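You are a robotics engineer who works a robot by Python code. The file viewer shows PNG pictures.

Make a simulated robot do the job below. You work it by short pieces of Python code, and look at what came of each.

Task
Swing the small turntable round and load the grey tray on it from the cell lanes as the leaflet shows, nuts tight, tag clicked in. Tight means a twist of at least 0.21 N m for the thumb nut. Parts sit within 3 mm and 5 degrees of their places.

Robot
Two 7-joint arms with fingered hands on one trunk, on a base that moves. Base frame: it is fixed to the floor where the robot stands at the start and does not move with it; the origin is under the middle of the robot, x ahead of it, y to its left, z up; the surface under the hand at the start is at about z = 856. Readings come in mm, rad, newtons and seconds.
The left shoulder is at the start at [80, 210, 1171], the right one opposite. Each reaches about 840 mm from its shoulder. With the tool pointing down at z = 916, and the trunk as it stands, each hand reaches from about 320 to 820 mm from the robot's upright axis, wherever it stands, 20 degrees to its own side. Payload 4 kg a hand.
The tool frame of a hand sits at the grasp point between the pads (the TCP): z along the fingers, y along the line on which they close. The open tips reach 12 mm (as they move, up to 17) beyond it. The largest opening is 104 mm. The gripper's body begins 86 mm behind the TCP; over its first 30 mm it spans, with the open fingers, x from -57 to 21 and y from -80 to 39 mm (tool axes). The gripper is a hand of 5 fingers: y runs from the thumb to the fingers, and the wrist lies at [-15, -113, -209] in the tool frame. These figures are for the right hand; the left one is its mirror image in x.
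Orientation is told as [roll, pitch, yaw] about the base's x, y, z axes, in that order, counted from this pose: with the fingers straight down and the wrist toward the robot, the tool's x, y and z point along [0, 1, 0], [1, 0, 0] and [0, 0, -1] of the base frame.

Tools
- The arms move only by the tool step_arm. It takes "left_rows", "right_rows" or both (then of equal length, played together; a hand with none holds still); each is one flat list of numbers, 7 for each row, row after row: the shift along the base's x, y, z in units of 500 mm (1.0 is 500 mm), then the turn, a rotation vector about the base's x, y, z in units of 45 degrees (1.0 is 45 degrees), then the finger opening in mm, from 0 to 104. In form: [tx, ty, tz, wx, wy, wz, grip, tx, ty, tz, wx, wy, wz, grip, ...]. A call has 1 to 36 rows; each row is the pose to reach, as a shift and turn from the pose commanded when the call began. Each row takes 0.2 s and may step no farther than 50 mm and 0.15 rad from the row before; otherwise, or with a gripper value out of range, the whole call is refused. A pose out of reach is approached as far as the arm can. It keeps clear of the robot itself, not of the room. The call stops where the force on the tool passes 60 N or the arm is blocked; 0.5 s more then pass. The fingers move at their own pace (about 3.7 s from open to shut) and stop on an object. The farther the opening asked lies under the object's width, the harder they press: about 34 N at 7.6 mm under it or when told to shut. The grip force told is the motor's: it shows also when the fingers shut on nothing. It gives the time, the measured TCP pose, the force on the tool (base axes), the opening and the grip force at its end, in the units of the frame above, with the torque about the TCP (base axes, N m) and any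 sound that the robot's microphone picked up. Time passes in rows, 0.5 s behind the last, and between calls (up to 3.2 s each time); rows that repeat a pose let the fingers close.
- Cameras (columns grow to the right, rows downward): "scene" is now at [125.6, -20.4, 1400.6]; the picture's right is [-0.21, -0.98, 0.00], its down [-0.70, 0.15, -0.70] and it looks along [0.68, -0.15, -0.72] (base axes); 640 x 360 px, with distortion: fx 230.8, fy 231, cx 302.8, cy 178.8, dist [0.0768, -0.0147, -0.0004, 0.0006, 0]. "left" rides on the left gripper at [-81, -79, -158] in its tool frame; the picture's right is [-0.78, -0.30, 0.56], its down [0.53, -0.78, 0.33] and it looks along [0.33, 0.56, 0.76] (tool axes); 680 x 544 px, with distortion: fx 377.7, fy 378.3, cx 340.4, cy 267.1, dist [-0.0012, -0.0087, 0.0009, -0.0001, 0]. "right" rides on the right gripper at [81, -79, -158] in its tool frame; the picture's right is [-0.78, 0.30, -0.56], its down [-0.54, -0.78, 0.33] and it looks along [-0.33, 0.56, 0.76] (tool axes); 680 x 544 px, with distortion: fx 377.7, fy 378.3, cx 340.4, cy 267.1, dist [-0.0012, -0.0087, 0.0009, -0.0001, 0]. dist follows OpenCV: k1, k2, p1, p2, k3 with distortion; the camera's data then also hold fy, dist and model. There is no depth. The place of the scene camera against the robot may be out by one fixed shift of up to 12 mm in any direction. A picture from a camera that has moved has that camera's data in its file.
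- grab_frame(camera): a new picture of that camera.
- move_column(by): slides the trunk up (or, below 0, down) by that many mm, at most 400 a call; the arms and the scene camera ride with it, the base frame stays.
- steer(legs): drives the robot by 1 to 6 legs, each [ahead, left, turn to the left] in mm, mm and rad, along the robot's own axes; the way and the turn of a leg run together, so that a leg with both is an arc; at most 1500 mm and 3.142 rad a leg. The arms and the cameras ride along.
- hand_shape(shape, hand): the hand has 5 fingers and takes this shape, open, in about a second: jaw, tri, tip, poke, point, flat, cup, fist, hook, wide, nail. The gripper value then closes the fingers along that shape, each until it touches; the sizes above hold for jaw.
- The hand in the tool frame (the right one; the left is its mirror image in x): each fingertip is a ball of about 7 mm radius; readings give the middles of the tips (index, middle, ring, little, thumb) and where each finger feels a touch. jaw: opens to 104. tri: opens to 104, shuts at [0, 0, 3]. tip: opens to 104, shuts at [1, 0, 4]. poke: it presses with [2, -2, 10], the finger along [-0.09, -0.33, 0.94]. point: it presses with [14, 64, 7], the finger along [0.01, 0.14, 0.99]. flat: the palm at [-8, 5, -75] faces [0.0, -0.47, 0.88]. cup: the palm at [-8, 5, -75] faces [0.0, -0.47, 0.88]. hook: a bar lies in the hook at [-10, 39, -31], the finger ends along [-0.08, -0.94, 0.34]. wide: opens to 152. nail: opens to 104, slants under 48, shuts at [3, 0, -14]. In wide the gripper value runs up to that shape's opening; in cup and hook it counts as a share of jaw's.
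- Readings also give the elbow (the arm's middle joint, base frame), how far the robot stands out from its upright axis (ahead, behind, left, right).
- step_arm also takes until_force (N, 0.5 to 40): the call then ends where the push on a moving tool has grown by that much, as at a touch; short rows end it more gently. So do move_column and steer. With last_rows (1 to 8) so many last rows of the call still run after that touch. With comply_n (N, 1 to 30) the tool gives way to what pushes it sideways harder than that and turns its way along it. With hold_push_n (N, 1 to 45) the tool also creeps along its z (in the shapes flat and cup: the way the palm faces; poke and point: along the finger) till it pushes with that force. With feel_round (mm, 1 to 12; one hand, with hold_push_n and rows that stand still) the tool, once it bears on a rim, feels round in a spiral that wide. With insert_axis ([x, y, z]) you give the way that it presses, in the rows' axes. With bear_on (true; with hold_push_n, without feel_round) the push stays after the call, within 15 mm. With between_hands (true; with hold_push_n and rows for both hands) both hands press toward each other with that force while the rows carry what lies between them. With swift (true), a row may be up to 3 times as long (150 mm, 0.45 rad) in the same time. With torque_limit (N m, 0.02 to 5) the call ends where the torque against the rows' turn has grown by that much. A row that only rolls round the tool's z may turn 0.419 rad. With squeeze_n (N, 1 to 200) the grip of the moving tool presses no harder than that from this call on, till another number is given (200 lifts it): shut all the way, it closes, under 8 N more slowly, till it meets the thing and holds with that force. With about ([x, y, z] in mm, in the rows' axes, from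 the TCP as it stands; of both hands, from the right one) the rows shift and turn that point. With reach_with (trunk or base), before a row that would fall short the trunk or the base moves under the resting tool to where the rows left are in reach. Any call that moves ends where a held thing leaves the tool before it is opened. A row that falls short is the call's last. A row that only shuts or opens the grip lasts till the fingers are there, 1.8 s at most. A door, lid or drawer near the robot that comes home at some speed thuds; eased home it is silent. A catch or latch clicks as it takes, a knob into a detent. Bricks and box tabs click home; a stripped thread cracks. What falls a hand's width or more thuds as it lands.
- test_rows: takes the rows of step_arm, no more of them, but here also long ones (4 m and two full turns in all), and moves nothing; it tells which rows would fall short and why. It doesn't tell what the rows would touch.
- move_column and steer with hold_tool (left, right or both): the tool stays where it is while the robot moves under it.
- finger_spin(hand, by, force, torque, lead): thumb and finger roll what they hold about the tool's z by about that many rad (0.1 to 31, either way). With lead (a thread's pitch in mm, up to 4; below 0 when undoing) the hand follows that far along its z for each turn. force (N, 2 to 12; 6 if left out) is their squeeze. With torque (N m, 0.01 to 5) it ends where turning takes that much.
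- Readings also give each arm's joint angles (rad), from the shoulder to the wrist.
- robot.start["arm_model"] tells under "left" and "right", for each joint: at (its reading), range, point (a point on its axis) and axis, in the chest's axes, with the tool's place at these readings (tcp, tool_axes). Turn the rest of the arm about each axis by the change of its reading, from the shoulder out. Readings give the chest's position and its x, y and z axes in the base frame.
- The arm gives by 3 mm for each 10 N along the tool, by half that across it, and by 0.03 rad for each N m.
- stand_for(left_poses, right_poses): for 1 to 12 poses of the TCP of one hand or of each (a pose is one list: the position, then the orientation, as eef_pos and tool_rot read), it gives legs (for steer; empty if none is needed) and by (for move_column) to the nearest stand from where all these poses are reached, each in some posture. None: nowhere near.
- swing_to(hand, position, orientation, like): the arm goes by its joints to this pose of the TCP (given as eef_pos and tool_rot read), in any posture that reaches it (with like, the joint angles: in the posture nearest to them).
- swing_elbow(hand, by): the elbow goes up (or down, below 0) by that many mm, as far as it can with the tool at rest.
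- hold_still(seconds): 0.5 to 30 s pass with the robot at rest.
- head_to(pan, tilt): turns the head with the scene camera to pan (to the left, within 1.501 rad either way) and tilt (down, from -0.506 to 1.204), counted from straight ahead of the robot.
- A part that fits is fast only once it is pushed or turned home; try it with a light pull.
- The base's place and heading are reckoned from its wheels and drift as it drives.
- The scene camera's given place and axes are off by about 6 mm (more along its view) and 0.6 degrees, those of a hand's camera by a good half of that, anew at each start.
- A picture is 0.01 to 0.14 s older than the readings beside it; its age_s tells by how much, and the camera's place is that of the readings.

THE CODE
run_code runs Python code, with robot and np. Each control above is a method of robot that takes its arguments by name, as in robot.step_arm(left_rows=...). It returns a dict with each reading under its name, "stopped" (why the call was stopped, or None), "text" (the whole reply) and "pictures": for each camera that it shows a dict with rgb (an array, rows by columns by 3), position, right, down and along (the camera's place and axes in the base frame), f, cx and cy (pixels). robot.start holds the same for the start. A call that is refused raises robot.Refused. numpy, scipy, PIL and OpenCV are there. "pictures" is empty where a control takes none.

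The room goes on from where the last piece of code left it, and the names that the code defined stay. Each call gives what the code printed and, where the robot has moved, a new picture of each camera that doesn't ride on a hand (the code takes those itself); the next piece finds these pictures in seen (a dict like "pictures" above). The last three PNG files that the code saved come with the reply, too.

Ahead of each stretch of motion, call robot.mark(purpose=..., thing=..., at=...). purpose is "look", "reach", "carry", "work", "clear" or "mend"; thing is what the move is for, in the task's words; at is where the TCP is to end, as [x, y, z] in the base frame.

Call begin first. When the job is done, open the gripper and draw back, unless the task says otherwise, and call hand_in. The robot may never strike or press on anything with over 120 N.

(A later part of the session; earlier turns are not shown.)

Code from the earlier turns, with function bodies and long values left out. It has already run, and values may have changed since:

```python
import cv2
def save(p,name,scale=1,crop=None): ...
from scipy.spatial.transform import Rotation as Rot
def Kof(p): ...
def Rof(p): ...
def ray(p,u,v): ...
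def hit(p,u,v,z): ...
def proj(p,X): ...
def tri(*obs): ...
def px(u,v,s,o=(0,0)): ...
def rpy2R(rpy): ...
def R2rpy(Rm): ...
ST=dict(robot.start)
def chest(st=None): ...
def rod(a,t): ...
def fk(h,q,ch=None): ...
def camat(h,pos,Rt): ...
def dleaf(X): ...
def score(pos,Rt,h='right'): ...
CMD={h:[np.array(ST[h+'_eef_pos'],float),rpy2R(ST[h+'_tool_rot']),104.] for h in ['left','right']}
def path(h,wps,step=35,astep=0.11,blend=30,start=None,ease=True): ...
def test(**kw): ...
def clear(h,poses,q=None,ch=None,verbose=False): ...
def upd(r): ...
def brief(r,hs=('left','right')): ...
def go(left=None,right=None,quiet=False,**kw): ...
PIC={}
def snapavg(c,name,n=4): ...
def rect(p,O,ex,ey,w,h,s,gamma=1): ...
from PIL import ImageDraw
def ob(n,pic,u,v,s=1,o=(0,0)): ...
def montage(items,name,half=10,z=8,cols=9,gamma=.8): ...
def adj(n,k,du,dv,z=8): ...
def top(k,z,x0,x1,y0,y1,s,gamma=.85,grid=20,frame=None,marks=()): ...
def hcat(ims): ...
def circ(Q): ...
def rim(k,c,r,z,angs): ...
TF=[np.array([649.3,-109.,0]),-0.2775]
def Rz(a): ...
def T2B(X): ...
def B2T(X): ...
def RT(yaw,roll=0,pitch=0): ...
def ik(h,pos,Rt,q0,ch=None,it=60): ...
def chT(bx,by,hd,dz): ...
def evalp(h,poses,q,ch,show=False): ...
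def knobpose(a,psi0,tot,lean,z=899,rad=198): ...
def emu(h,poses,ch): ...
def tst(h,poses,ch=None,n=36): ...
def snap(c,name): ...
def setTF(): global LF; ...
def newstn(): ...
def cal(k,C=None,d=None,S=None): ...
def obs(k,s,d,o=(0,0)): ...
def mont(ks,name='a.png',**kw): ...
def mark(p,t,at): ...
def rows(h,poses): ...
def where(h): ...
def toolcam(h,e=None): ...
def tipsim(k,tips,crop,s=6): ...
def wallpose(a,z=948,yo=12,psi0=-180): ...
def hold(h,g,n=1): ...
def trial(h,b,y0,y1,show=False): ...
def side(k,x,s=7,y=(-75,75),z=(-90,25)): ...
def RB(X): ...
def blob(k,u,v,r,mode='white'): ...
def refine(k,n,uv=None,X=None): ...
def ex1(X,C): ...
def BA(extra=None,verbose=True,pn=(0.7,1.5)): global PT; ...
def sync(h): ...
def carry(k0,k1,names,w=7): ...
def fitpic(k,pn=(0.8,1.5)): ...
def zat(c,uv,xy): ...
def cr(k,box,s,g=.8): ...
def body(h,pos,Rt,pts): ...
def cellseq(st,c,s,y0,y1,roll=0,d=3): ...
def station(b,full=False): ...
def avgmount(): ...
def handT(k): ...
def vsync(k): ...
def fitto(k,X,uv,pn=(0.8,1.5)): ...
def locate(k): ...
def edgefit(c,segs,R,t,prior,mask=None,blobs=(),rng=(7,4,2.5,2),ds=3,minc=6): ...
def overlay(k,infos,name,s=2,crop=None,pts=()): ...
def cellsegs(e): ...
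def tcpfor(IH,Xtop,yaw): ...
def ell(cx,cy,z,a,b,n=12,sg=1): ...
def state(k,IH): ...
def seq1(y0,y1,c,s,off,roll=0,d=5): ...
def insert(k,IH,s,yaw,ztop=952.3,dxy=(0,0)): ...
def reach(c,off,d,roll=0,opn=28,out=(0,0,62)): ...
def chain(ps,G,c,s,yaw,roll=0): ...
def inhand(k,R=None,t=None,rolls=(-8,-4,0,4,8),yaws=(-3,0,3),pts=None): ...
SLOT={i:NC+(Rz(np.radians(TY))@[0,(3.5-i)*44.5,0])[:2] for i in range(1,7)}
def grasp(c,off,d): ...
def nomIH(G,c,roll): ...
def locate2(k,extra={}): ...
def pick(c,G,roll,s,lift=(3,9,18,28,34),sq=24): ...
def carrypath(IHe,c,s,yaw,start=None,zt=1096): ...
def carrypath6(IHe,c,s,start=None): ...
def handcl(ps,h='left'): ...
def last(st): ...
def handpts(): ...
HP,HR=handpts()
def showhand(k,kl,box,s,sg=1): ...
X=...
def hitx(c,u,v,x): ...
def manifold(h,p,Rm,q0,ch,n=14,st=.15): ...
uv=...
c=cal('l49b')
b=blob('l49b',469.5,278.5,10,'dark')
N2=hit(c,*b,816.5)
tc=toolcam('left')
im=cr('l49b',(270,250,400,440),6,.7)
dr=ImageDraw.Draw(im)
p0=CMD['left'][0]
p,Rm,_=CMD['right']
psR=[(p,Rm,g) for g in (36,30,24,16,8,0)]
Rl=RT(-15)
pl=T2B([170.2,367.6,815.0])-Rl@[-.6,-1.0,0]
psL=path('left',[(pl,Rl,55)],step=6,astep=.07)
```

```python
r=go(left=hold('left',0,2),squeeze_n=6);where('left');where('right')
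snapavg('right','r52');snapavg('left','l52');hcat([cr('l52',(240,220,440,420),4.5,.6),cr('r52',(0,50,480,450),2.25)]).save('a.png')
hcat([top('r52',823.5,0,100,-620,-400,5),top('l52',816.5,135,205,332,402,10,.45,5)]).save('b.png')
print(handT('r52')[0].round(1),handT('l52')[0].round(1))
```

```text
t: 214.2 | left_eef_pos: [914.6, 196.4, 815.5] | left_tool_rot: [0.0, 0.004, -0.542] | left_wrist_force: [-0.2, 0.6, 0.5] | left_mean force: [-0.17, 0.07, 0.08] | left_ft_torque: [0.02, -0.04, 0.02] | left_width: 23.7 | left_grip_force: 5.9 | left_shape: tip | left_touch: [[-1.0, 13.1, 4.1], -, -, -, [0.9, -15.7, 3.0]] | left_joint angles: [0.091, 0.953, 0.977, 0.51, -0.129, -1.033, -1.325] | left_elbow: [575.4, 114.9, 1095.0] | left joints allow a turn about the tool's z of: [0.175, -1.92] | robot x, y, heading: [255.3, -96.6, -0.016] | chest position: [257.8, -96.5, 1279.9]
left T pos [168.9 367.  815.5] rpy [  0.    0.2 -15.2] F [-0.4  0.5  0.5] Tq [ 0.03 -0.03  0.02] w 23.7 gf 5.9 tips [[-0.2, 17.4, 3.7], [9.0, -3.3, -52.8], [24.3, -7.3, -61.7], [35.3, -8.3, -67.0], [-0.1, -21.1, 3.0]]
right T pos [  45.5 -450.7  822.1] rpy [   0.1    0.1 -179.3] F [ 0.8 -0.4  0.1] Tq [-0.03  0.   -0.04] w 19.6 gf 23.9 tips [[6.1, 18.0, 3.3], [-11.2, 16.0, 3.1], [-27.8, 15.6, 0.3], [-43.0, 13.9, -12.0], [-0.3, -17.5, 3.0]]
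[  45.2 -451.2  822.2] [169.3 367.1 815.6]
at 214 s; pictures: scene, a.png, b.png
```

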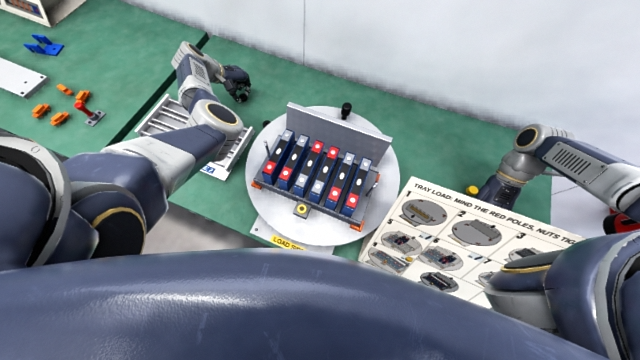

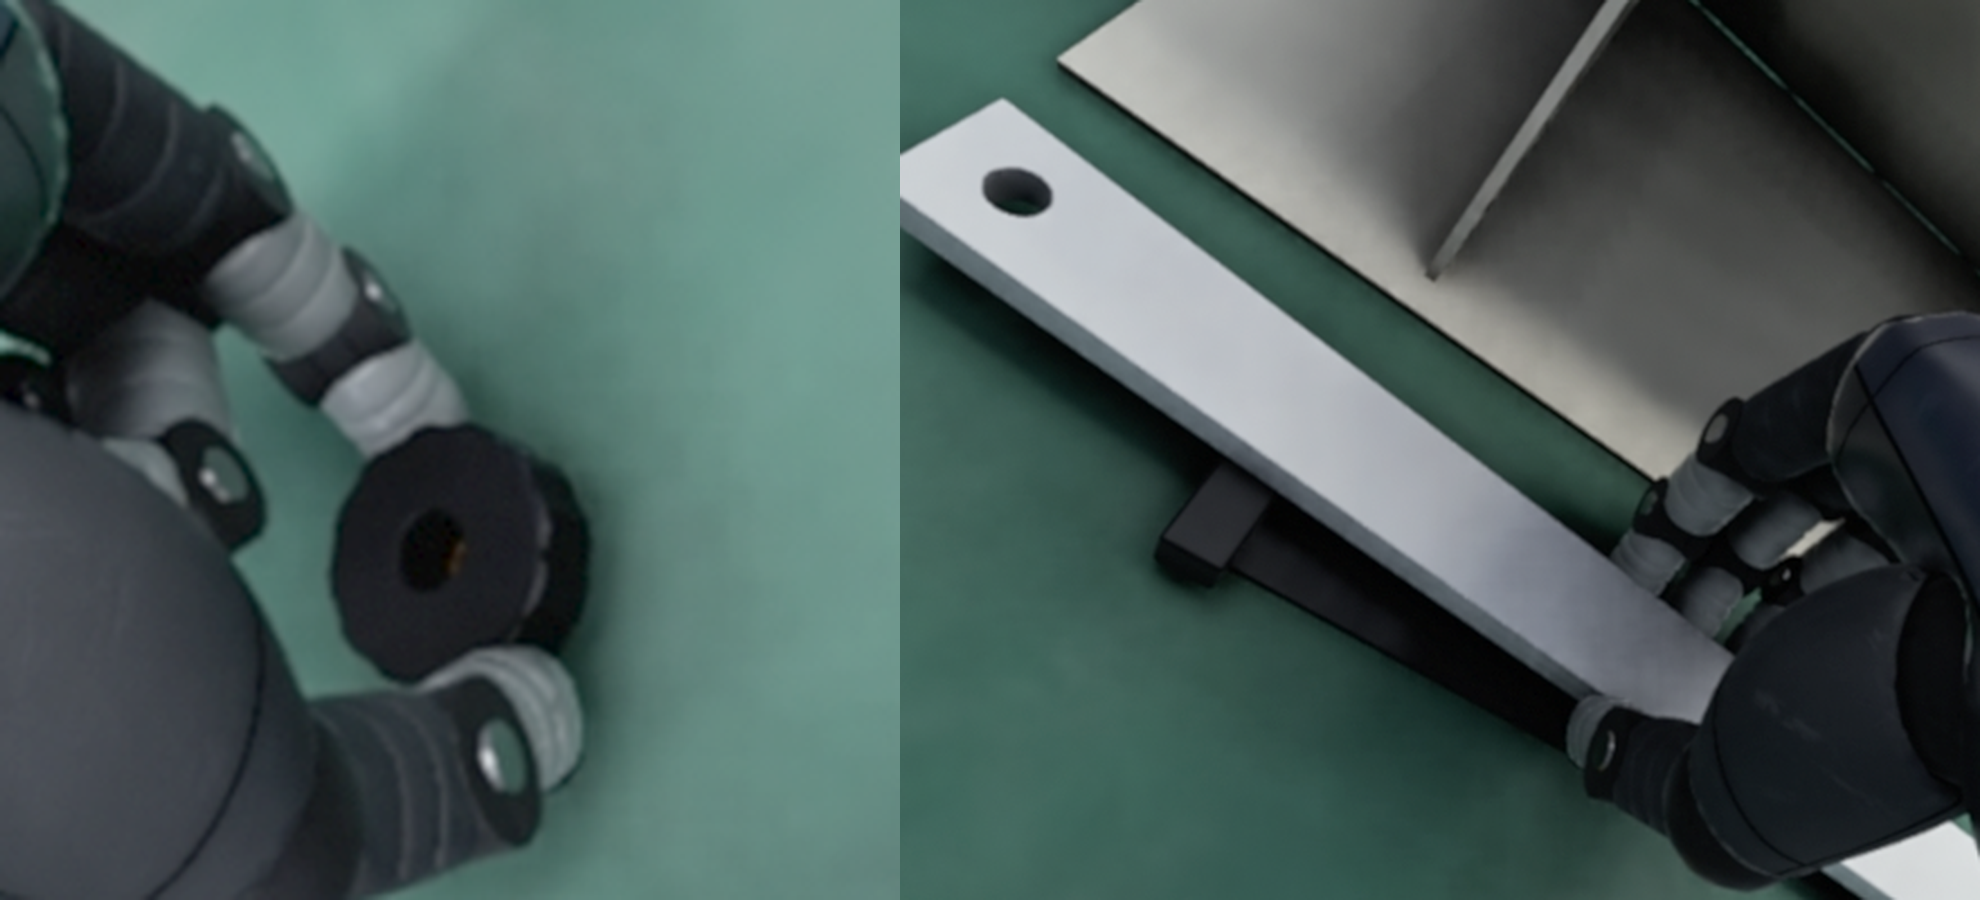

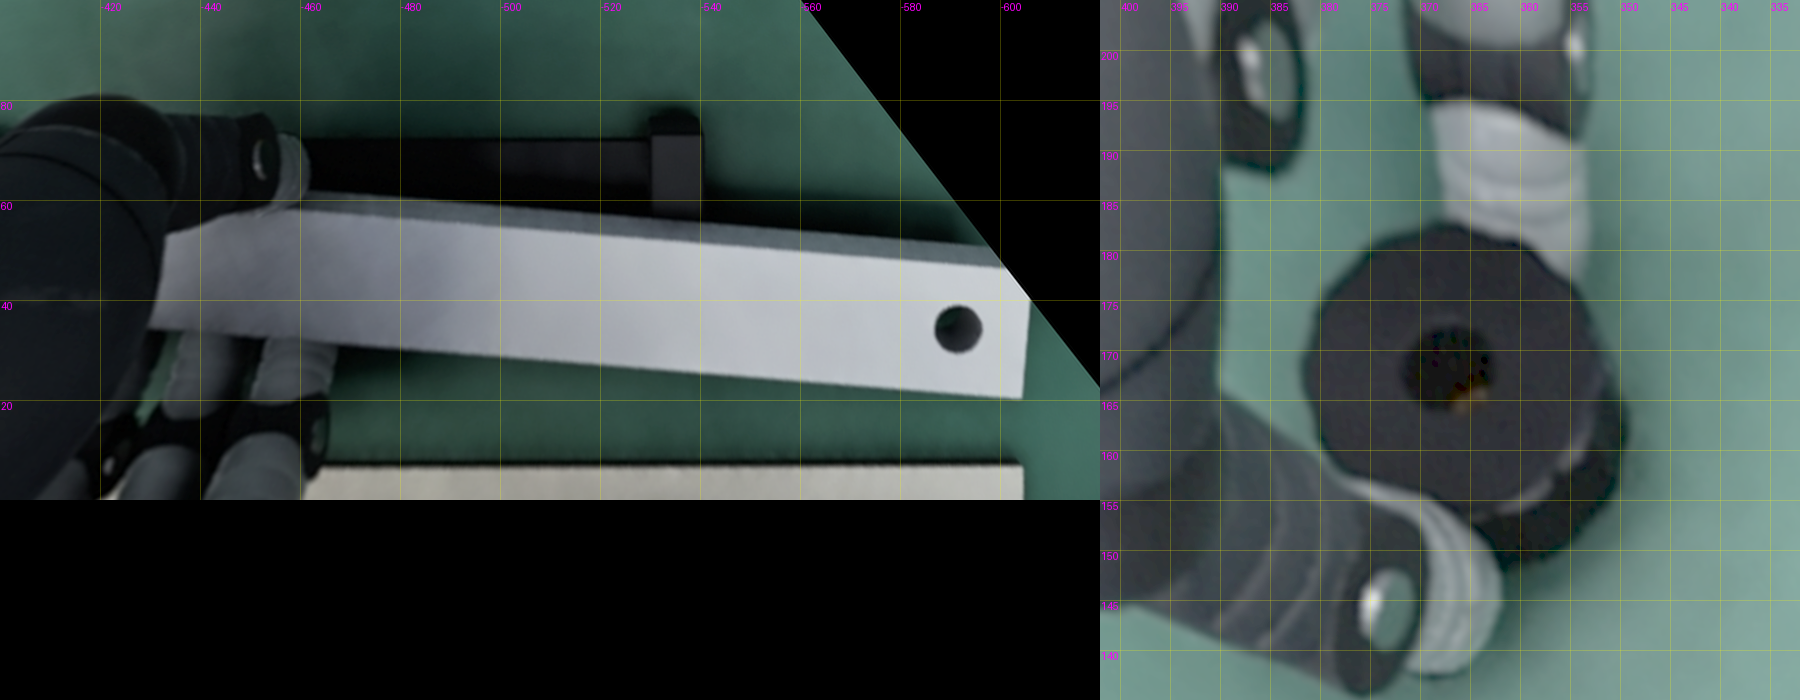

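```python
def barsegs(vis=-1):
    S=[((-160,13,0),(160,13,0),(0,-1,0)),((-160,-13,0),(160,-13,0),(0,1,0)),((160,-13,0),(160,13,0),(-1,0,0)),((-160,-13,0),(-160,13,0),(1,0,0))]
    if vis: S+=[((-160,13*vis,10),(160,13*vis,10),(0,0,-1))]
    return S+ell(146,0,0,4.65,4.65,sg=-1)+ell(-146,0,0,4.65,4.65,sg=-1)
maskR2=np.zeros((544,680),np.uint8)
cv2.fillPoly(maskR2,[np.array([(315,250),(330,235),(365,205),(440,183),(490,185),(560,240),(680,320),(680,544),(545,544),(505,490),(475,425),(410,458),(370,462),(335,435),(285,425),(282,375),(300,362),(345,372),(358,345),(335,315),(312,300)])],1)
def barhand(k,R=None,t=None,yaws=(-4,-3,-2,-1,0,1,2,3,4),pit=(0,)):
    c=toolcam('right');c['rgb']=PIC[k]['rgb'];best=None
    for dy in yaws:
      for dp in pit:
        Ri=R@Rot.from_euler('yz',[dp,dy],degrees=True).as_matrix()
        o=edgefit(c,barsegs(),Ri,t,np.array([1.5,1.5,.7,3,2,3.]),maskR2,(),rng=(7,4,2.5,2),ds=3,minc=8)
        sc=(np.linalg.norm(o[2]['uv']-o[2]['m'],axis=1)<.7).sum()
        if best is None or sc>best[0]: best=(sc,o)
    R,t,inf=best[1];print(k,'bar in tool',t.round(1),'rpy',Rot.from_matrix(R).as_euler('xyz',degrees=True).round(2),best[0],inf['n'],round(inf['med'],2),'hole',(t+R@[146,0,0]).round(1));return R,t,inf
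BH=barhand('r52',Rz(np.radians(5)),np.array([-6,-.5,-1.5]))
p,Rm,_=CMD['right']
psR=path('right',[(p+[0,0,15],None,0,6),(T2B([52,-449,900]),RT(180),0)],step=18,blend=8)
print(tst('right',psR));assert 'every row' in tst('right',psR)
mark('carry','bar',T2B([-49,-9,962]))
r=go(right=psR,squeeze_n=13);where('right')
snapavg('right','r53');BH=barhand('r53',BH[0],BH[1],pit=(-2,0,2));overlay('r53',[BH[2]],'a.png',2);
```

```text
r52 bar in tool [-4.9 -1.5 -2.1] rpy [ 0.24 -0.41  5.66] 210 215 0.18 hole [140.4  12.9  -1.1]
every row is in reach
t: 216.3 | right_eef_pos: [578.7, -555.4, 902.1] | right_tool_rot: [0.001, -0.001, 2.868] | right_wrist_force: [0.1, -0.3, -1.8] | right_ft_torque: [-0.01, 0.02, -0.01] | right_width: 20.0 | right_grip_force: 12.8 | right_shape: jaw | right_touch: [[5.4, 12.7, 4.1], [-10.6, 10.7, 3.7], [-26.6, 10.0, 0.1], -, [-0.1, -15.1, 3.6]] | right_joint angles: [1.189, 1.443, -2.028, 1.19, 1.787, -1.721, -2.89] | right_elbow: [420.6, -593.2, 1249.7] | right joints allow a turn about the tool's z of: [2.793, -0.175] | robot x, y, heading: [255.3, -96.6, -0.016] | chest position: [257.9, -97.7, 1279.1]
right T pos [  51.7 -448.1  902.1] rpy [   0.1   -0.1 -179.8] F [ 0.2 -0.3 -1.8] Tq [-0.02  0.02 -0.01] w 20.0 gf 12.8 tips [[6.0, 17.2, 3.9], [-11.2, 16.0, 3.1], [-27.8, 15.6, 0.3], [-43.0, 13.9, -12.0], [-1.0, -19.7, 2.8]]
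r53 bar in tool [-5.3 -2.  -0.9] rpy [ 0.46 -1.03  3.85] 195 199 0.19 hole [140.4   7.8   1.7]
at 216 s; pictures: scene, a.png
```

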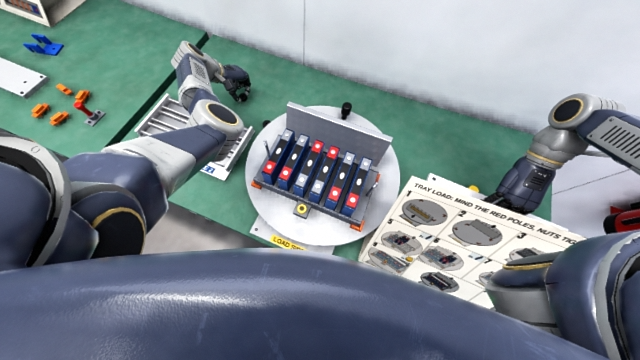

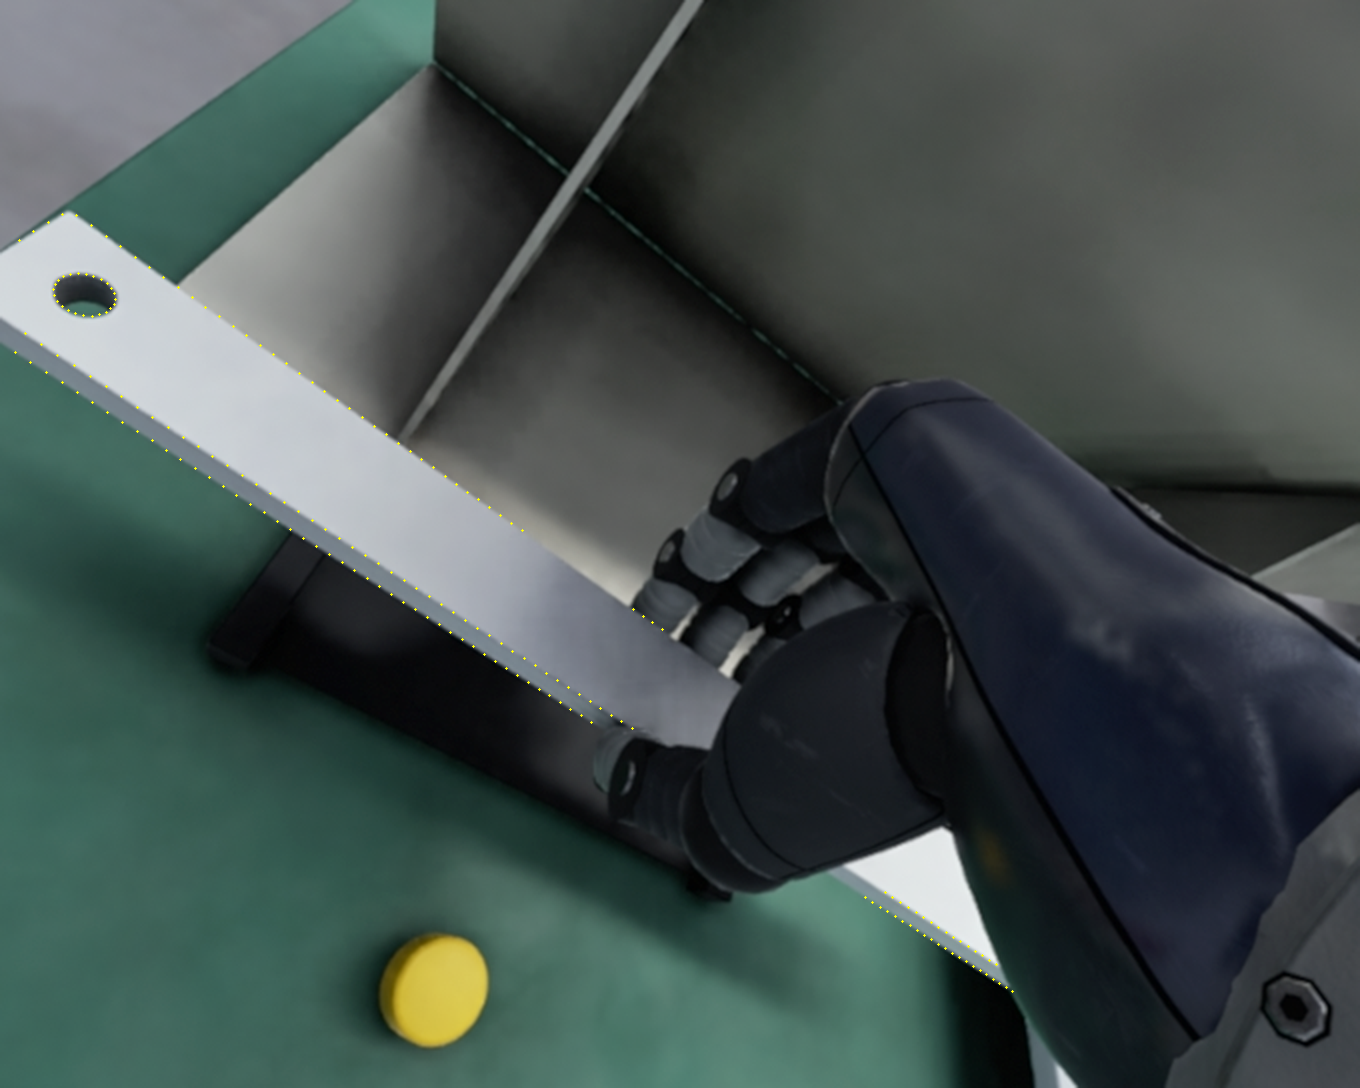

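```python
SL_,SR_=PT['SL'].copy(),PT['SR'].copy();print(SL_,SR_)
def barpose(BH,z,dxy=(0,0),dyaw=0,tilt=0):
    ex=np.r_[(SR_-SL_)[:2],0];ex/=np.linalg.norm(ex);ez=np.array([0,0,-1.]);Rb=Rz(np.radians(dyaw))@np.c_[ex,np.cross(ez,ex),ez]@Rot.from_euler('y',tilt,degrees=True).as_matrix()
    Rm=Rb@BH[0].T;return T2B(np.r_[(SL_+SR_)[:2]/2+dxy,z]-Rm@BH[1]),Rz(TF[1])@Rm
BHs=(Rot.from_euler('xyz',[0.2,-.6,3.85],degrees=True).as_matrix(),BH[1])
ph,Rh=barpose(BHs,998)
psR=path('right',[(T2B([70,-440,1025]),RT(180)),(T2B([45,-30,1030]),Rh),(ph+[0,0,20],Rh,0,25),(ph,Rh,0,10)],step=33,blend=50)
p0,Rl,_=CMD['left']
psL=path('left',[(p0+[0,0,25],None,0,9),(T2B([135,345,960]),RT(-25),0),(T2B([-23,222,1014]),RT(-45),0)],step=18,blend=50)
print(len(psR),len(psL),tst('right',psR),tst('left',psL));print(evalp('right',psR,ST['right_joint angles'],chest()));print(evalp('left',psL[::4]+psL[-1:],ST['left_joint angles'],chest(),True))
```

```text
[-48.32  142.126 979.222] [ -49.778 -149.768  978.475]
24 23 every row is in reach every row is in reach
(np.float64(42.48924437269946), np.float64(9.518095394663091e-07), np.float64(0.11694528608446575), array([ 0.161,  1.647, -1.938,  1.378,  2.366, -1.421, -1.925]))
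[171. 368. 819.] cl 352 10 e 0.0 [ 0.1   0.97  0.97  0.49 -0.14 -1.03 -1.31] elb [-132.  197. 1100.] wr [  66.  412. 1029.]
[162. 362. 869.] cl 330 11 e 0.0 [ 0.01  0.96  0.97  0.73 -0.13 -1.23 -1.31] elb [-127.  175. 1099.] wr [  59.  410. 1078.]
[142. 349. 931.] cl 313 11 e 0.0 [-0.07  0.98  0.96  0.97 -0.12 -1.49 -1.34] elb [-122.  158. 1103.] wr [  43.  407. 1141.]
[103. 320. 970.] cl 291 11 e 0.0 [-0.16  0.94  0.96  1.23 -0.09 -1.74 -1.39] elb [-127.  136. 1094.] wr [  11.  388. 1180.]
[ 50. 279. 989.] cl 266 11 e 0.0 [-0.27  0.85  0.99  1.51 -0.04 -1.96 -1.45] elb [-145.  108. 1073.] wr [ -33.  357. 1198.]
[  -3.  238. 1007.] cl 381 10 e 0.0 [ 0.39  0.52 -0.06  1.75  0.73 -1.98 -0.94] elb [-260.  208. 1009.] wr [ -77.  325. 1216.]
[ -23.  222. 1014.] cl 373 29 e 0.0 [ 0.49  0.49 -0.19  1.84  0.81 -2.   -0.89] elb [-275.  215. 1005.] wr [ -93.  313. 1223.]
(np.float64(265.5575694727797), np.float64(1.7183833860099596e-06), np.float64(0.005582352566681159), array([ 0.491,  0.49 , -0.189,  1.835,  0.811, -2.002, -0.891]))
at 216 s; pictures: scene
```

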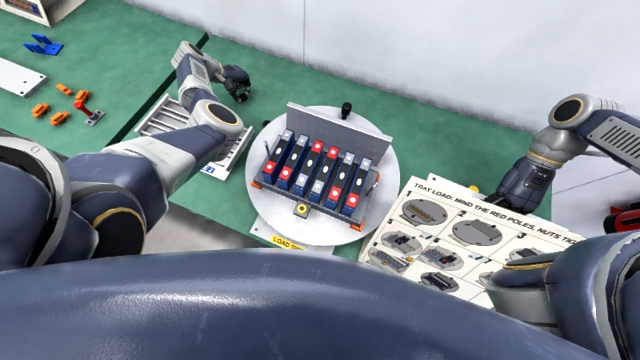

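```python
ch=chest();qL=ST['left_joint angles']
print(np.c_[HP,HR].round(0).tolist()[:60],len(HP))
for yw in range(-90,100,15):
    p=T2B([-49.8,-149.8,977]);d=dleaf(p+HP@RT(yw).T)-HR;d2=dleaf(p+[0,0,25]+HP@RT(yw).T)-HR;print(yw,d.min().round(),HP[d.argmin()].round(),d2.min().round())
for dz in (70,110):
    ch2=(ch[0]+[0,0,dz],ch[1]);D=np.array([0,0,dz])
    st=[CMD['left'][0]+D,CMD['left'][1],0];q=qL
    for w in [(T2B([-23,222,1014]),RT(-45),0),(T2B([-48,142,1000]),RT(-30),0),(T2B([-48,142,977]),RT(-30),0),(T2B([98,235,1000]),RT(-15),0),(T2B([98,235,815]),RT(-15),0),(T2B([98,235,1000]),RT(-15),0),(T2B([-50,-150,1000]),RT(-20),0),(T2B([-50,-150,977]),RT(-20),0)]:
        ps=path('left',[w],start=st,step=20);o=evalp('left',ps,q,ch2);q=o[3];st=ps[-1];evalp('left',ps[-1:],q,ch2,True)
```

```text
[[51.0, -52.0, -129.0, 0.0], [50.0, -45.0, -135.0, 0.0], [46.0, -38.0, -140.0, 0.0], [40.0, -32.0, -144.0, 0.0], [33.0, -27.0, -148.0, 0.0], [24.0, -24.0, -150.0, 0.0], [15.0, -23.0, -151.0, 0.0], [6.0, -24.0, -150.0, 0.0], [-3.0, -27.0, -148.0, 0.0], [-10.0, -32.0, -144.0, 0.0], [-16.0, -38.0, -140.0, 0.0], [-20.0, -45.0, -135.0, 0.0], [-21.0, -52.0, -129.0, 0.0], [-20.0, -59.0, -123.0, 0.0], [-16.0, -66.0, -118.0, 0.0], [-10.0, -72.0, -114.0, 0.0], [-3.0, -77.0, -110.0, 0.0], [6.0, -80.0, -108.0, 0.0], [15.0, -81.0, -107.0, 0.0], [24.0, -80.0, -108.0, 0.0], [33.0, -77.0, -110.0, 0.0], [40.0, -72.0, -114.0, 0.0], [46.0, -66.0, -118.0, 0.0], [50.0, -59.0, -123.0, 0.0], [51.0, -58.0, -137.0, 0.0], [50.0, -51.0, -143.0, 0.0], [46.0, -44.0, -148.0, 0.0], [40.0, -38.0, -152.0, 0.0], [33.0, -33.0, -156.0, 0.0], [24.0, -30.0, -158.0, 0.0], [15.0, -29.0, -159.0, 0.0], [6.0, -30.0, -158.0, 0.0], [-3.0, -33.0, -156.0, 0.0], [-10.0, -38.0, -152.0, 0.0], [-16.0, -44.0, -148.0, 0.0], [-20.0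, -51.0, -143.0, 0.0], [-21.0, -58.0, -137.0, 0.0], [-20.0, -65.0, -131.0, 0.0], [-16.0, -72.0, -126.0, 0.0], [-10.0, -78.0, -122.0, 0.0], [-3.0, -83.0, -118.0, 0.0], [6.0, -86.0, -116.0, 0.0], [15.0, -87.0, -115.0, 0.0], [24.0, -86.0, -116.0, 0.0], [33.0, -83.0, -118.0, 0.0], [40.0, -78.0, -122.0, 0.0], [46.0, -72.0, -126.0, 0.0], [50.0, -65.0, -131.0, 0.0], [51.0, -64.0, -145.0, 0.0], [50.0, -57.0, -151.0, 0.0], [46.0, -50.0, -156.0, 0.0], [40.0, -44.0, -160.0, 0.0], [33.0, -39.0, -164.0, 0.0], [24.0, -36.0, -166.0, 0.0], [15.0, -36.0, -167.0, 0.0], [6.0, -36.0, -166.0, 0.0], [-3.0, -39.0, -164.0, 0.0], [-10.0, -44.0, -160.0, 0.0], [-16.0, -50.0, -156.0, 0.0], [-20.0, -57.0, -151.0, 0.0]] 344
-90 54.0 [  0. -35. -98.] 56.0
-75 53.0 [  0. -35. -98.] 55.0
-60 51.0 [  0. -35. -98.] 53.0
-45 46.0 [  0. -35. -75.] 49.0
-30 40.0 [  0. -35. -75.] 45.0
-15 33.0 [  0. -35. -75.] 39.0
0 25.0 [  0. -35. -75.] 32.0
15 17.0 [  0. -35. -75.] 24.0
30 8.0 [  0. -35. -75.] 16.0
45 -1.0 [  0. -35. -75.] 8.0
60 -9.0 [  0. -35. -75.] -0.0
75 -13.0 [  0. -35. -75.] -7.0
90 -13.0 [  0. -35. -98.] -9.0
[ -23.  222. 1014.] cl 298 11 e 0.0 [-0.33  0.44  0.84  1.76  0.36 -2.   -1.36] elb [-249.  105. 1072.] wr [ -93.  313. 1223.]
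[ -48.  142. 1000.] cl 299 29 e 0.0 [-0.71  0.03  0.81  2.05  0.47 -1.62 -0.76] elb [-375.  117. 1049.] wr [-139.  212. 1209.]
[-48. 142. 977.] cl 298 35 e 0.0 [-0.72 -0.04  0.8   2.    0.5  -1.52 -0.76] elb [-393.  126. 1050.] wr [-139.  212. 1186.]
[  98.  235. 1000.] cl 273 11 e 0.0 [-0.41  0.59  0.81  1.5   0.08 -1.52 -0.9 ] elb [-210.   90. 1093.] wr [  -8.  279. 1209.]
[ 98. 235. 815.] cl 291 11 e 0.0 [-0.37  0.46  0.88  1.01  0.24 -0.99 -1.14] elb [-243.   99. 1075.] wr [  -8.  279. 1024.]
[  98.  235. 1000.] cl 273 11 e 0.0 [-0.41  0.59  0.81  1.5   0.08 -1.52 -0.9 ] elb [-210.   89. 1093.] wr [  -8.  279. 1209.]
[ -50. -150. 1000.] cl 17 28 e 0.0 [-1.45  0.26  0.43  1.81 -0.34 -1.43  0.32] elb [-349.   69. 1055.] wr [-152.  -97. 1209.]
[ -50. -150.  977.] cl 16 28 e 0.0 [-1.45  0.22  0.43  1.77 -0.33 -1.36  0.36] elb [-354.   81. 1052.] wr [-152.  -97. 1186.]
[ -23.  222. 1014.] cl 294 11 e 0.0 [-0.49  0.43  1.07  1.69  0.29 -1.91 -1.49] elb [-254.   85. 1112.] wr [ -93.  313. 1223.]
[ -48.  142. 1000.] cl 299 29 e 0.0 [-1.1  -0.14  1.11  1.96  0.56 -1.41 -0.71] elb [-410.  153. 1093.] wr [-139.  212. 1209.]
[-48. 142. 977.] cl 298 35 e 0.0 [-1.1  -0.2   1.05  1.91  0.59 -1.3  -0.7 ] elb [-423.  167. 1097.] wr [-139.  212. 1186.]
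[  98.  235. 1000.] cl 257 11 e 0.0 [-0.56  0.64  1.1   1.43 -0.01 -1.41 -1.07] elb [-203.   60. 1144.] wr [  -8.  279. 1209.]
[ 98. 235. 815.] cl 284 11 e 0.0 [-0.4   0.56  1.15  0.84  0.14 -0.88 -1.34] elb [-216.   89. 1130.] wr [  -8.  279. 1024.]
[  98.  235. 1000.] cl 257 11 e 0.0 [-0.56  0.64  1.1   1.43 -0.01 -1.41 -1.07] elb [-203.   60. 1144.] wr [  -8.  279. 1209.]
[ -50. -150. 1000.] cl 17 28 e 0.0 [-1.58  0.2   0.58  1.74 -0.34 -1.3   0.36] elb [-363.   82. 1092.] wr [-152.  -97. 1209.]
[ -50. -150.  977.] cl 16 28 e 0.0 [-1.57  0.17  0.56  1.69 -0.33 -1.23  0.39] elb [-365.   92. 1091.] wr [-152.  -97. 1186.]
at 216 s; pictures: none, as the robot has not moved
```

```python
mark('carry','bar',ph)
r=robot.move_column(by=100);upd(r);print(r['stopped']);sync('left');sync('right');where('left');where('right')
assert not r['stopped'] and ST['left_width']>20 and ST['right_width']>15
psR=path('right',[(T2B([60,-400,1025]),RT(180),0),(T2B([40,-40,1030]),Rh),(ph+[0,0,22],Rh,0,25),(ph,Rh,0,10)],step=35,blend=50)
psL=path('left',[(T2B([90,310,1000]),RT(-30),0),(T2B([-23,222,1014]),RT(-45),0)],step=16,blend=50)
tR,tL=tst('right',psR),tst('left',psL);eR=evalp('right',psR,ST['right_joint angles'],chest());print(len(psR),len(psL),tR,tL,eR)
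assert 'every row' in tR and 'every row' in tL and eR[0]>30
r=go(left=psL,right=psR);where('left');where('right')
snapavg('right','r54');snapavg('left','l54');BH=barhand('r54',BH[0],BH[1],pit=(-2,0,2));overlay('r54',[BH[2]],'a.png',2);save(PIC['l54'],'b.png',2)
```

```text
None
left T pos [169.  367.6 914.7] rpy [  0.    0.3 -15.2] F [-0.4 -0.2 -1. ] Tq [-0.02  0.    0.02] w 23.4 gf 5.8 tips [[-0.2, 17.4, 3.7], [8.7, -2.3, -58.8], [24.6, -4.0, -65.0], [36.6, -6.0, -70.1], [1.3, -20.4, 2.9]]
right T pos [  52.  -448.4  999.6] rpy [  -0.1   -0.1 -179.8] F [-0.  -0.6 -1.4] Tq [-0.02  0.   -0.02] w 20.0 gf 12.8 tips [[6.0, 17.2, 3.9], [-11.2, 16.0, 3.1], [-28.6, 15.0, 0.7], [-43.0, 13.9, -12.0], [0.3, -20.3, 2.7]]
19 19 every row is in reach every row is in reach (np.float64(36.64350083743982), np.float64(6.860427554156553e-07), np.float64(0.14783932753715723), array([ 0.17 ,  1.277, -1.824,  1.244,  1.995, -1.452, -1.937]))
t: 223.1 | left_eef_pos: [691.3, 110.8, 1016.3] | left_tool_rot: [0.001, 0.001, -1.062] | left_wrist_force: [0.5, -0.5, -0.7] | left_ft_torque: [-0.03, 0.01, 0.0] | left_width: 23.6 | left_grip_force: 6.2 | left_shape: tip | left_touch: [[-1.0, 12.5, 4.1], -, -, -, [1.2, -14.5, 3.0]] | left_joint angles: [-0.518, 0.476, 1.121, 1.728, 0.239, -1.953, -1.508] | left_elbow: [441.0, 32.6, 1109.1] | right_eef_pos: [600.5, -105.7, 999.4] | right_tool_rot: [0.01, 0.003, 2.926] | right_wrist_force: [0.4, -0.6, -1.7] | right_ft_torque: [-0.03, 0.01, -0.01] | right_width: 20.8 | right_grip_force: 13.2 | right_shape: jaw | right_touch: [[5.7, 11.8, 2.7], [-11.1, 10.6, 3.6], [-27.4, 9.3, 0.1], -, [-0.5, -14.0, 3.0]] | right_joint angles: [0.185, 1.269, -1.803, 1.271, 1.965, -1.459, -1.913] | right_elbow: [608.9, -382.4, 1298.2] | left joints allow a turn about the tool's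 z of: [0.175, -4.712] | right joints allow a turn about the tool's z of: [1.396, -1.571] | robot x, y, heading: [255.3, -96.6, -0.016] | chest position: [258.9, -95.8, 1379.7]
left T pos [ -22.4  223.5 1016.3] rpy [  0.1   0.1 -45. ] F [ 0.6 -0.3 -0.7] Tq [-0.03  0.    0.  ] w 23.6 gf 6.2 tips [[-0.2, 17.4, 3.7], [8.7, -2.3, -58.8], [24.6, -4.0, -65.0], [36.6, -6.0, -70.1], [0.1, -20.9, 4.0]]
right T pos [-50.5  -9.6 999.4] rpy [   0.6    0.2 -176.5] F [ 0.5 -0.5 -1.7] Tq [-0.03  0.   -0.01] w 20.8 gf 13.2 tips [[5.8, 16.8, 3.5], [-10.7, 15.7, 3.8], [-26.9, 14.9, -0.1], [-43.0, 13.9, -12.0], [0.3, -20.3, 2.7]]
r54 bar in tool [ 1.4  6.6 16.2] rpy [-22.91   1.54   4.32] 208 221 0.17 hole [147.   17.6  12.3]
at 223 s; pictures: scene, a.png, b.png
```

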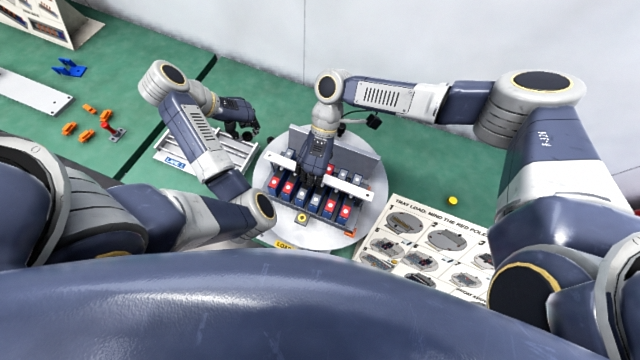

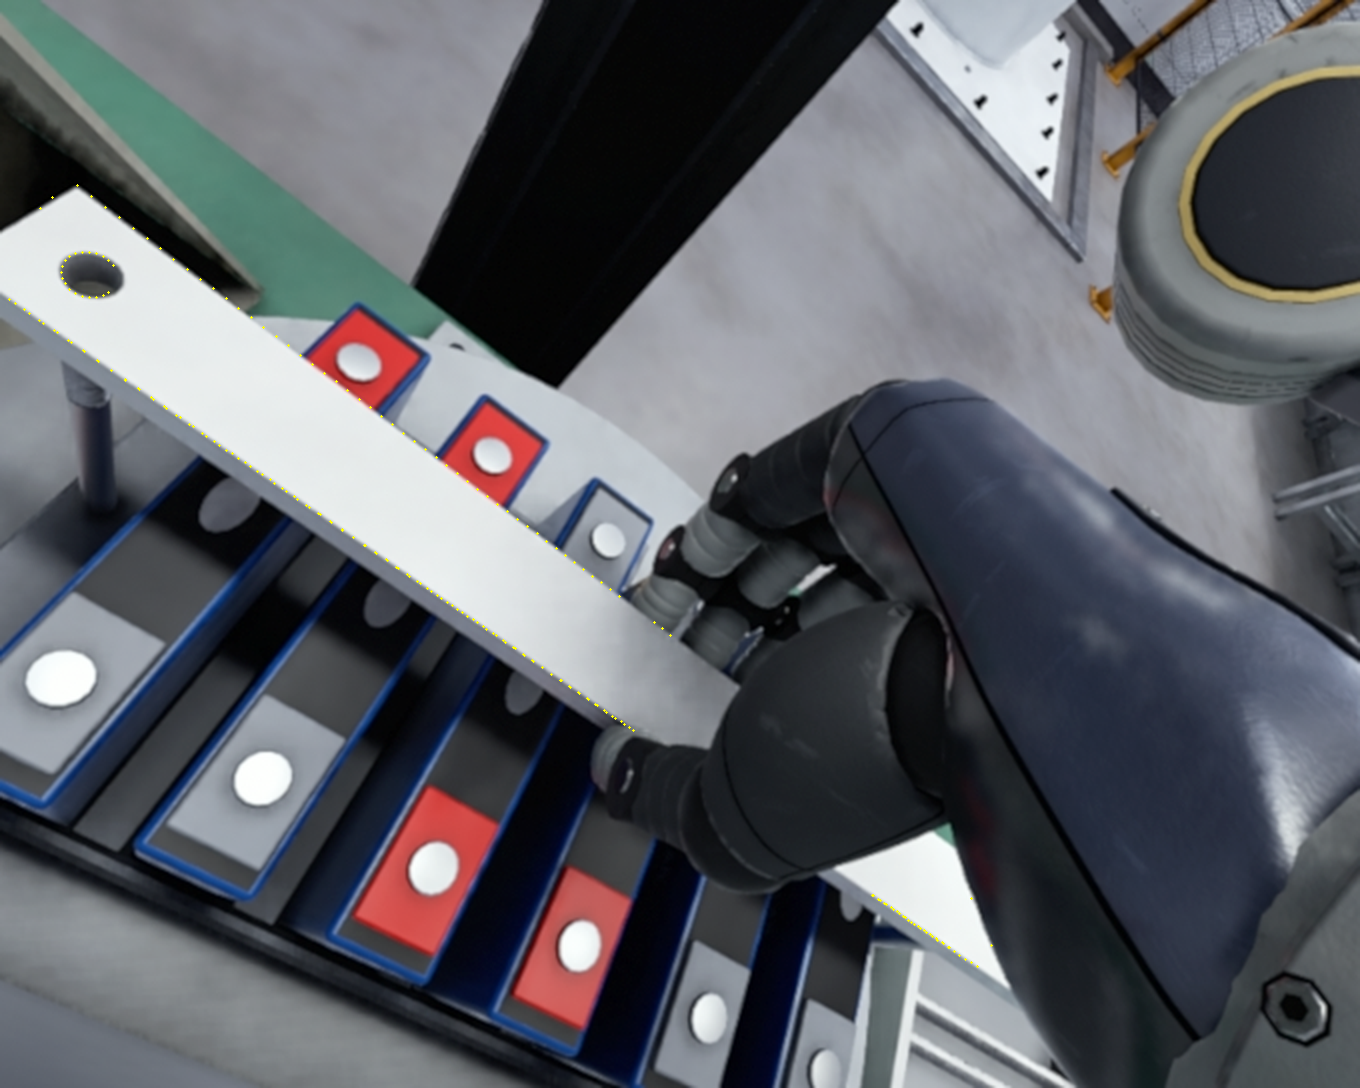

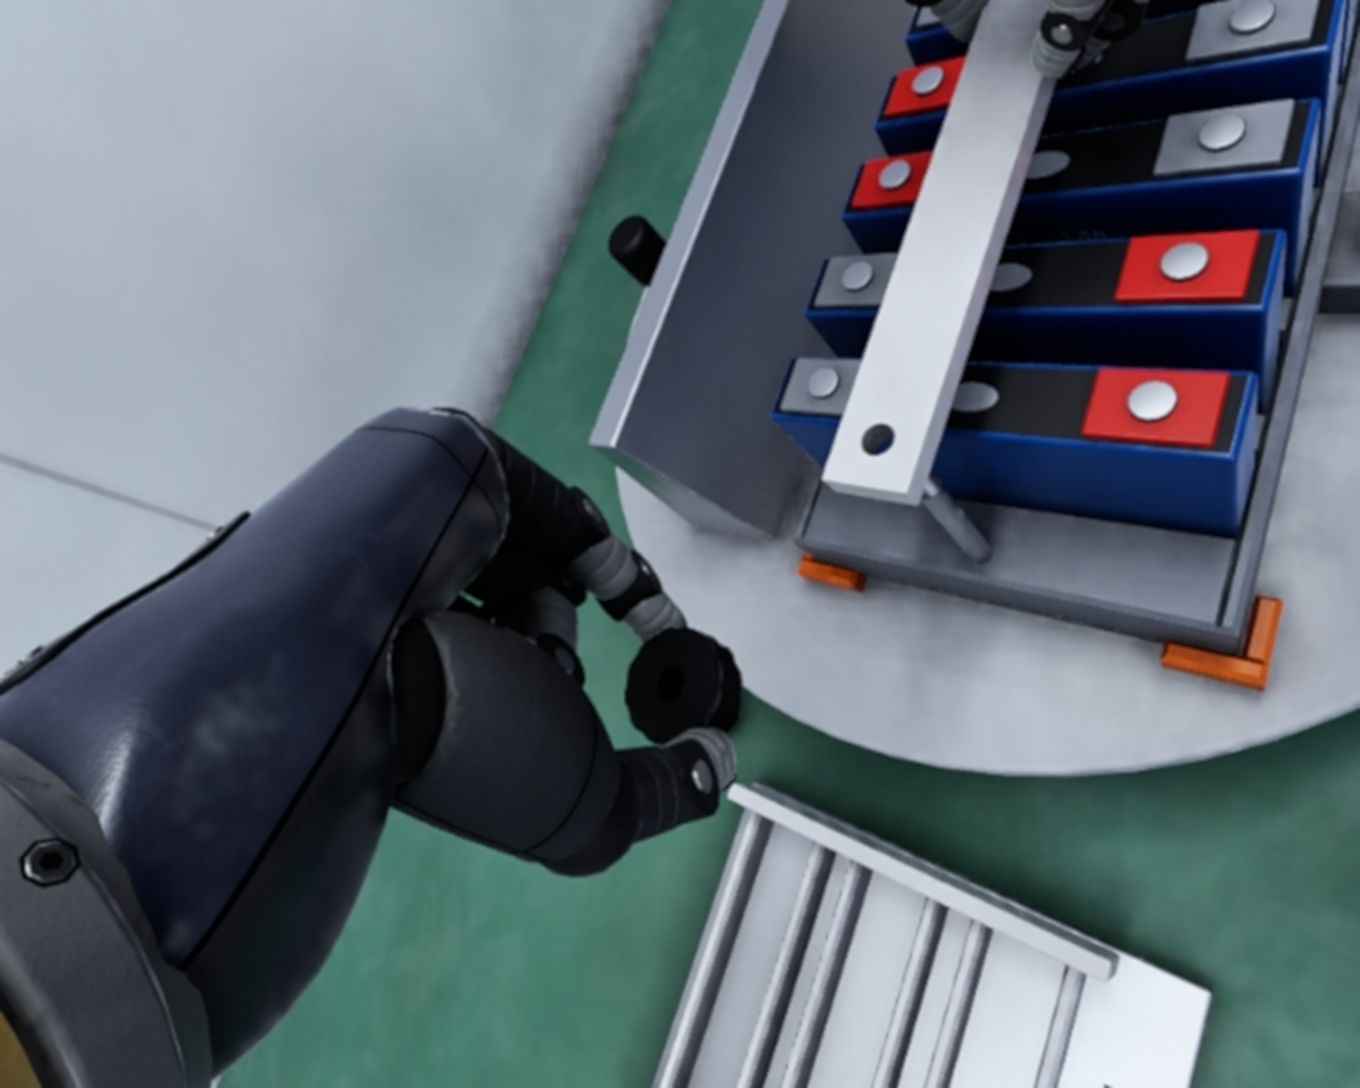

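```python
POLE={}
for s in range(1,7):
    POLE[f'{s}n']=np.r_[SLOT[s]+[-52.2,.6],956.8];POLE[f'{s}f']=np.r_[SLOT[s]+[52.2,.6],956.8]
def polefit(k,names):
    c=cal(k);c['rgb']=PIC[k]['rgb'];out={}
    for n in names:
        X=POLE[n];uv=proj(c,X)[0];rr=5.9*378/((X-c['position'])@c['along'])
        if not(8<uv[0]<672 and 8<uv[1]<536): continue
        im=PIC[k]['rgb'].astype(np.float32).min(2);X=X.copy()
        # match a disc in the rectified plane
        g=np.arange(-12,12.01,.25);xx,yy=np.meshgrid(g,g,indexing='ij');U=proj(c,X+np.c_[xx.ravel(),yy.ravel(),0*xx.ravel()]).astype(np.float32).reshape(len(g),len(g),2)
        I=cv2.remap(im,U[...,0],U[...,1],cv2.INTER_CUBIC,borderMode=cv2.BORDER_REPLICATE)
        g2=np.arange(-7.5,7.51,.25);d=np.hypot(*np.meshgrid(g2,g2));K=-(d-5.8)*np.exp(-(d-5.8)**2/.5);K=np.where(K>0,K/K[K>0].sum(),K/-K[K<0].sum()).astype(np.float32)
        S=cv2.matchTemplate(I,K,cv2.TM_CCORR);i,j=np.unravel_index(S.argmax(),S.shape)
        if 0<i<S.shape[0]-1 and 0<j<S.shape[1]-1:
            pk=lambda a,b,c_:.5*(a-c_)/(a-2*b+c_)
            o=np.array([i+pk(S[i-1,j],S[i,j],S[i+1,j]),j+pk(S[i,j-1],S[i,j],S[i,j+1])])*.25-4.5
            out[n]=proj(c,X+np.r_[o,0])[0]
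    return out
def meas(k,c,A,D,SG,w,mask=None,minc=6):
    im=cv2.GaussianBlur((PIC[k]['rgb'].astype(np.float32)/255)**.7*255,(0,0),.5)
    u=proj(c,A);d=proj(c,A+D)-u;n=np.c_[-d[:,1],d[:,0]];n/=np.linalg.norm(n,axis=1)[:,None];sg=np.sign(((proj(c,A+SG)-u)*n).sum(1))
    ok=(u[:,0]>w+2)&(u[:,0]<im.shape[1]-w-3)&(u[:,1]>w+2)&(u[:,1]<im.shape[0]-w-3)&((A-c['position'])@c['along']>40)
    if mask is not None: ii=np.clip(u,0,[im.shape[1]-1,im.shape[0]-1]).astype(int);ok&=mask[ii[:,1],ii[:,0]]==0
    s=np.arange(-w-.6,w+.61,.1);q=(u[:,None]+s[None,:,None]*n[:,None]).astype(np.float32);v=cv2.remap(im,q[...,0],q[...,1],cv2.INTER_CUBIC)
    gv=v[:,12:]-v[:,:-12];g=np.where(sg[:,None]!=0,gv.mean(2)*sg[:,None]*1.7,np.linalg.norm(gv,axis=2));j=g.argmax(1);ok&=(g.max(1)>minc)&(j>0)&(j<g.shape[1]-1)
    return ok,u+s[j+6][:,None]*n,n
def samp(segs,ds):
    A=[];D=[];SG=[]
    for sgm in segs:
        a,b=np.array(sgm[0],float),np.array(sgm[1],float);n=max(2,int(np.linalg.norm(b-a)/ds))
        for s in (np.arange(n)+.5)/n: A.append(a+s*(b-a));D.append((b-a)/np.linalg.norm(b-a));SG.append(sgm[2])
    return np.array(A),np.array(D),np.array(SG,float)
PO={'l46':polefit('l46','1f 2f 3f 4f 5f 6f 6n 4n'.split()),'l45':polefit('l45','1f 2f 3f 4f 6f 6n 1n'.split()),'r54':polefit('r54','2f 3f 4f 5f 6f 6n 5n 4n'.split()),'l54':polefit('l54','1f 2f 3f 4f 1n 2n 3n'.split())}
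for k in PO: print(k,{n:(hit(cal(k),*uv,956.8)-POLE[n])[:2].round(1).tolist() for n,uv in PO[k].items()})
hcat([cr('r54',(0,90,120,270),6,.6),cr('l54',(395,190,515,300),9,.6)]).save('a.png')
```

```text
l46 {'1f': [-1.1, -0.3], '2f': [0.3, -0.4], '3f': [-0.7, -0.4], '4f': [-0.9, 0.5], '5f': [-0.8, 0.7], '6f': [0.3, 0.9], '6n': [0.1, 0.8], '4n': [-1.1, 0.9]}
l45 {'1f': [-1.0, 1.2], '2f': [0.2, 0.8], '3f': [-0.6, 0.5], '4f': [-0.8, 0.9], '6f': [0.4, 0.9], '6n': [-0.9, 0.9], '1n': [-2.1, 2.0]}
r54 {'2f': [1.2, -0.7], '3f': [0.4, -0.9], '4f': [0.4, -0.2], '5f': [0.5, -0.0], '6f': [1.8, 0.1], '6n': [1.5, -0.4], '5n': [0.1, -0.1], '4n': [-0.1, -0.2]}
l54 {'1f': [-0.5, -2.9], '2f': [0.7, -3.1], '3f': [-0.2, -3.0], '4f': [-0.4, -2.2], '1n': [-0.9, -2.6], '2n': [0.4, -3.0], '3n': [-0.5, -2.9]}
at 223 s; pictures: a.png
```

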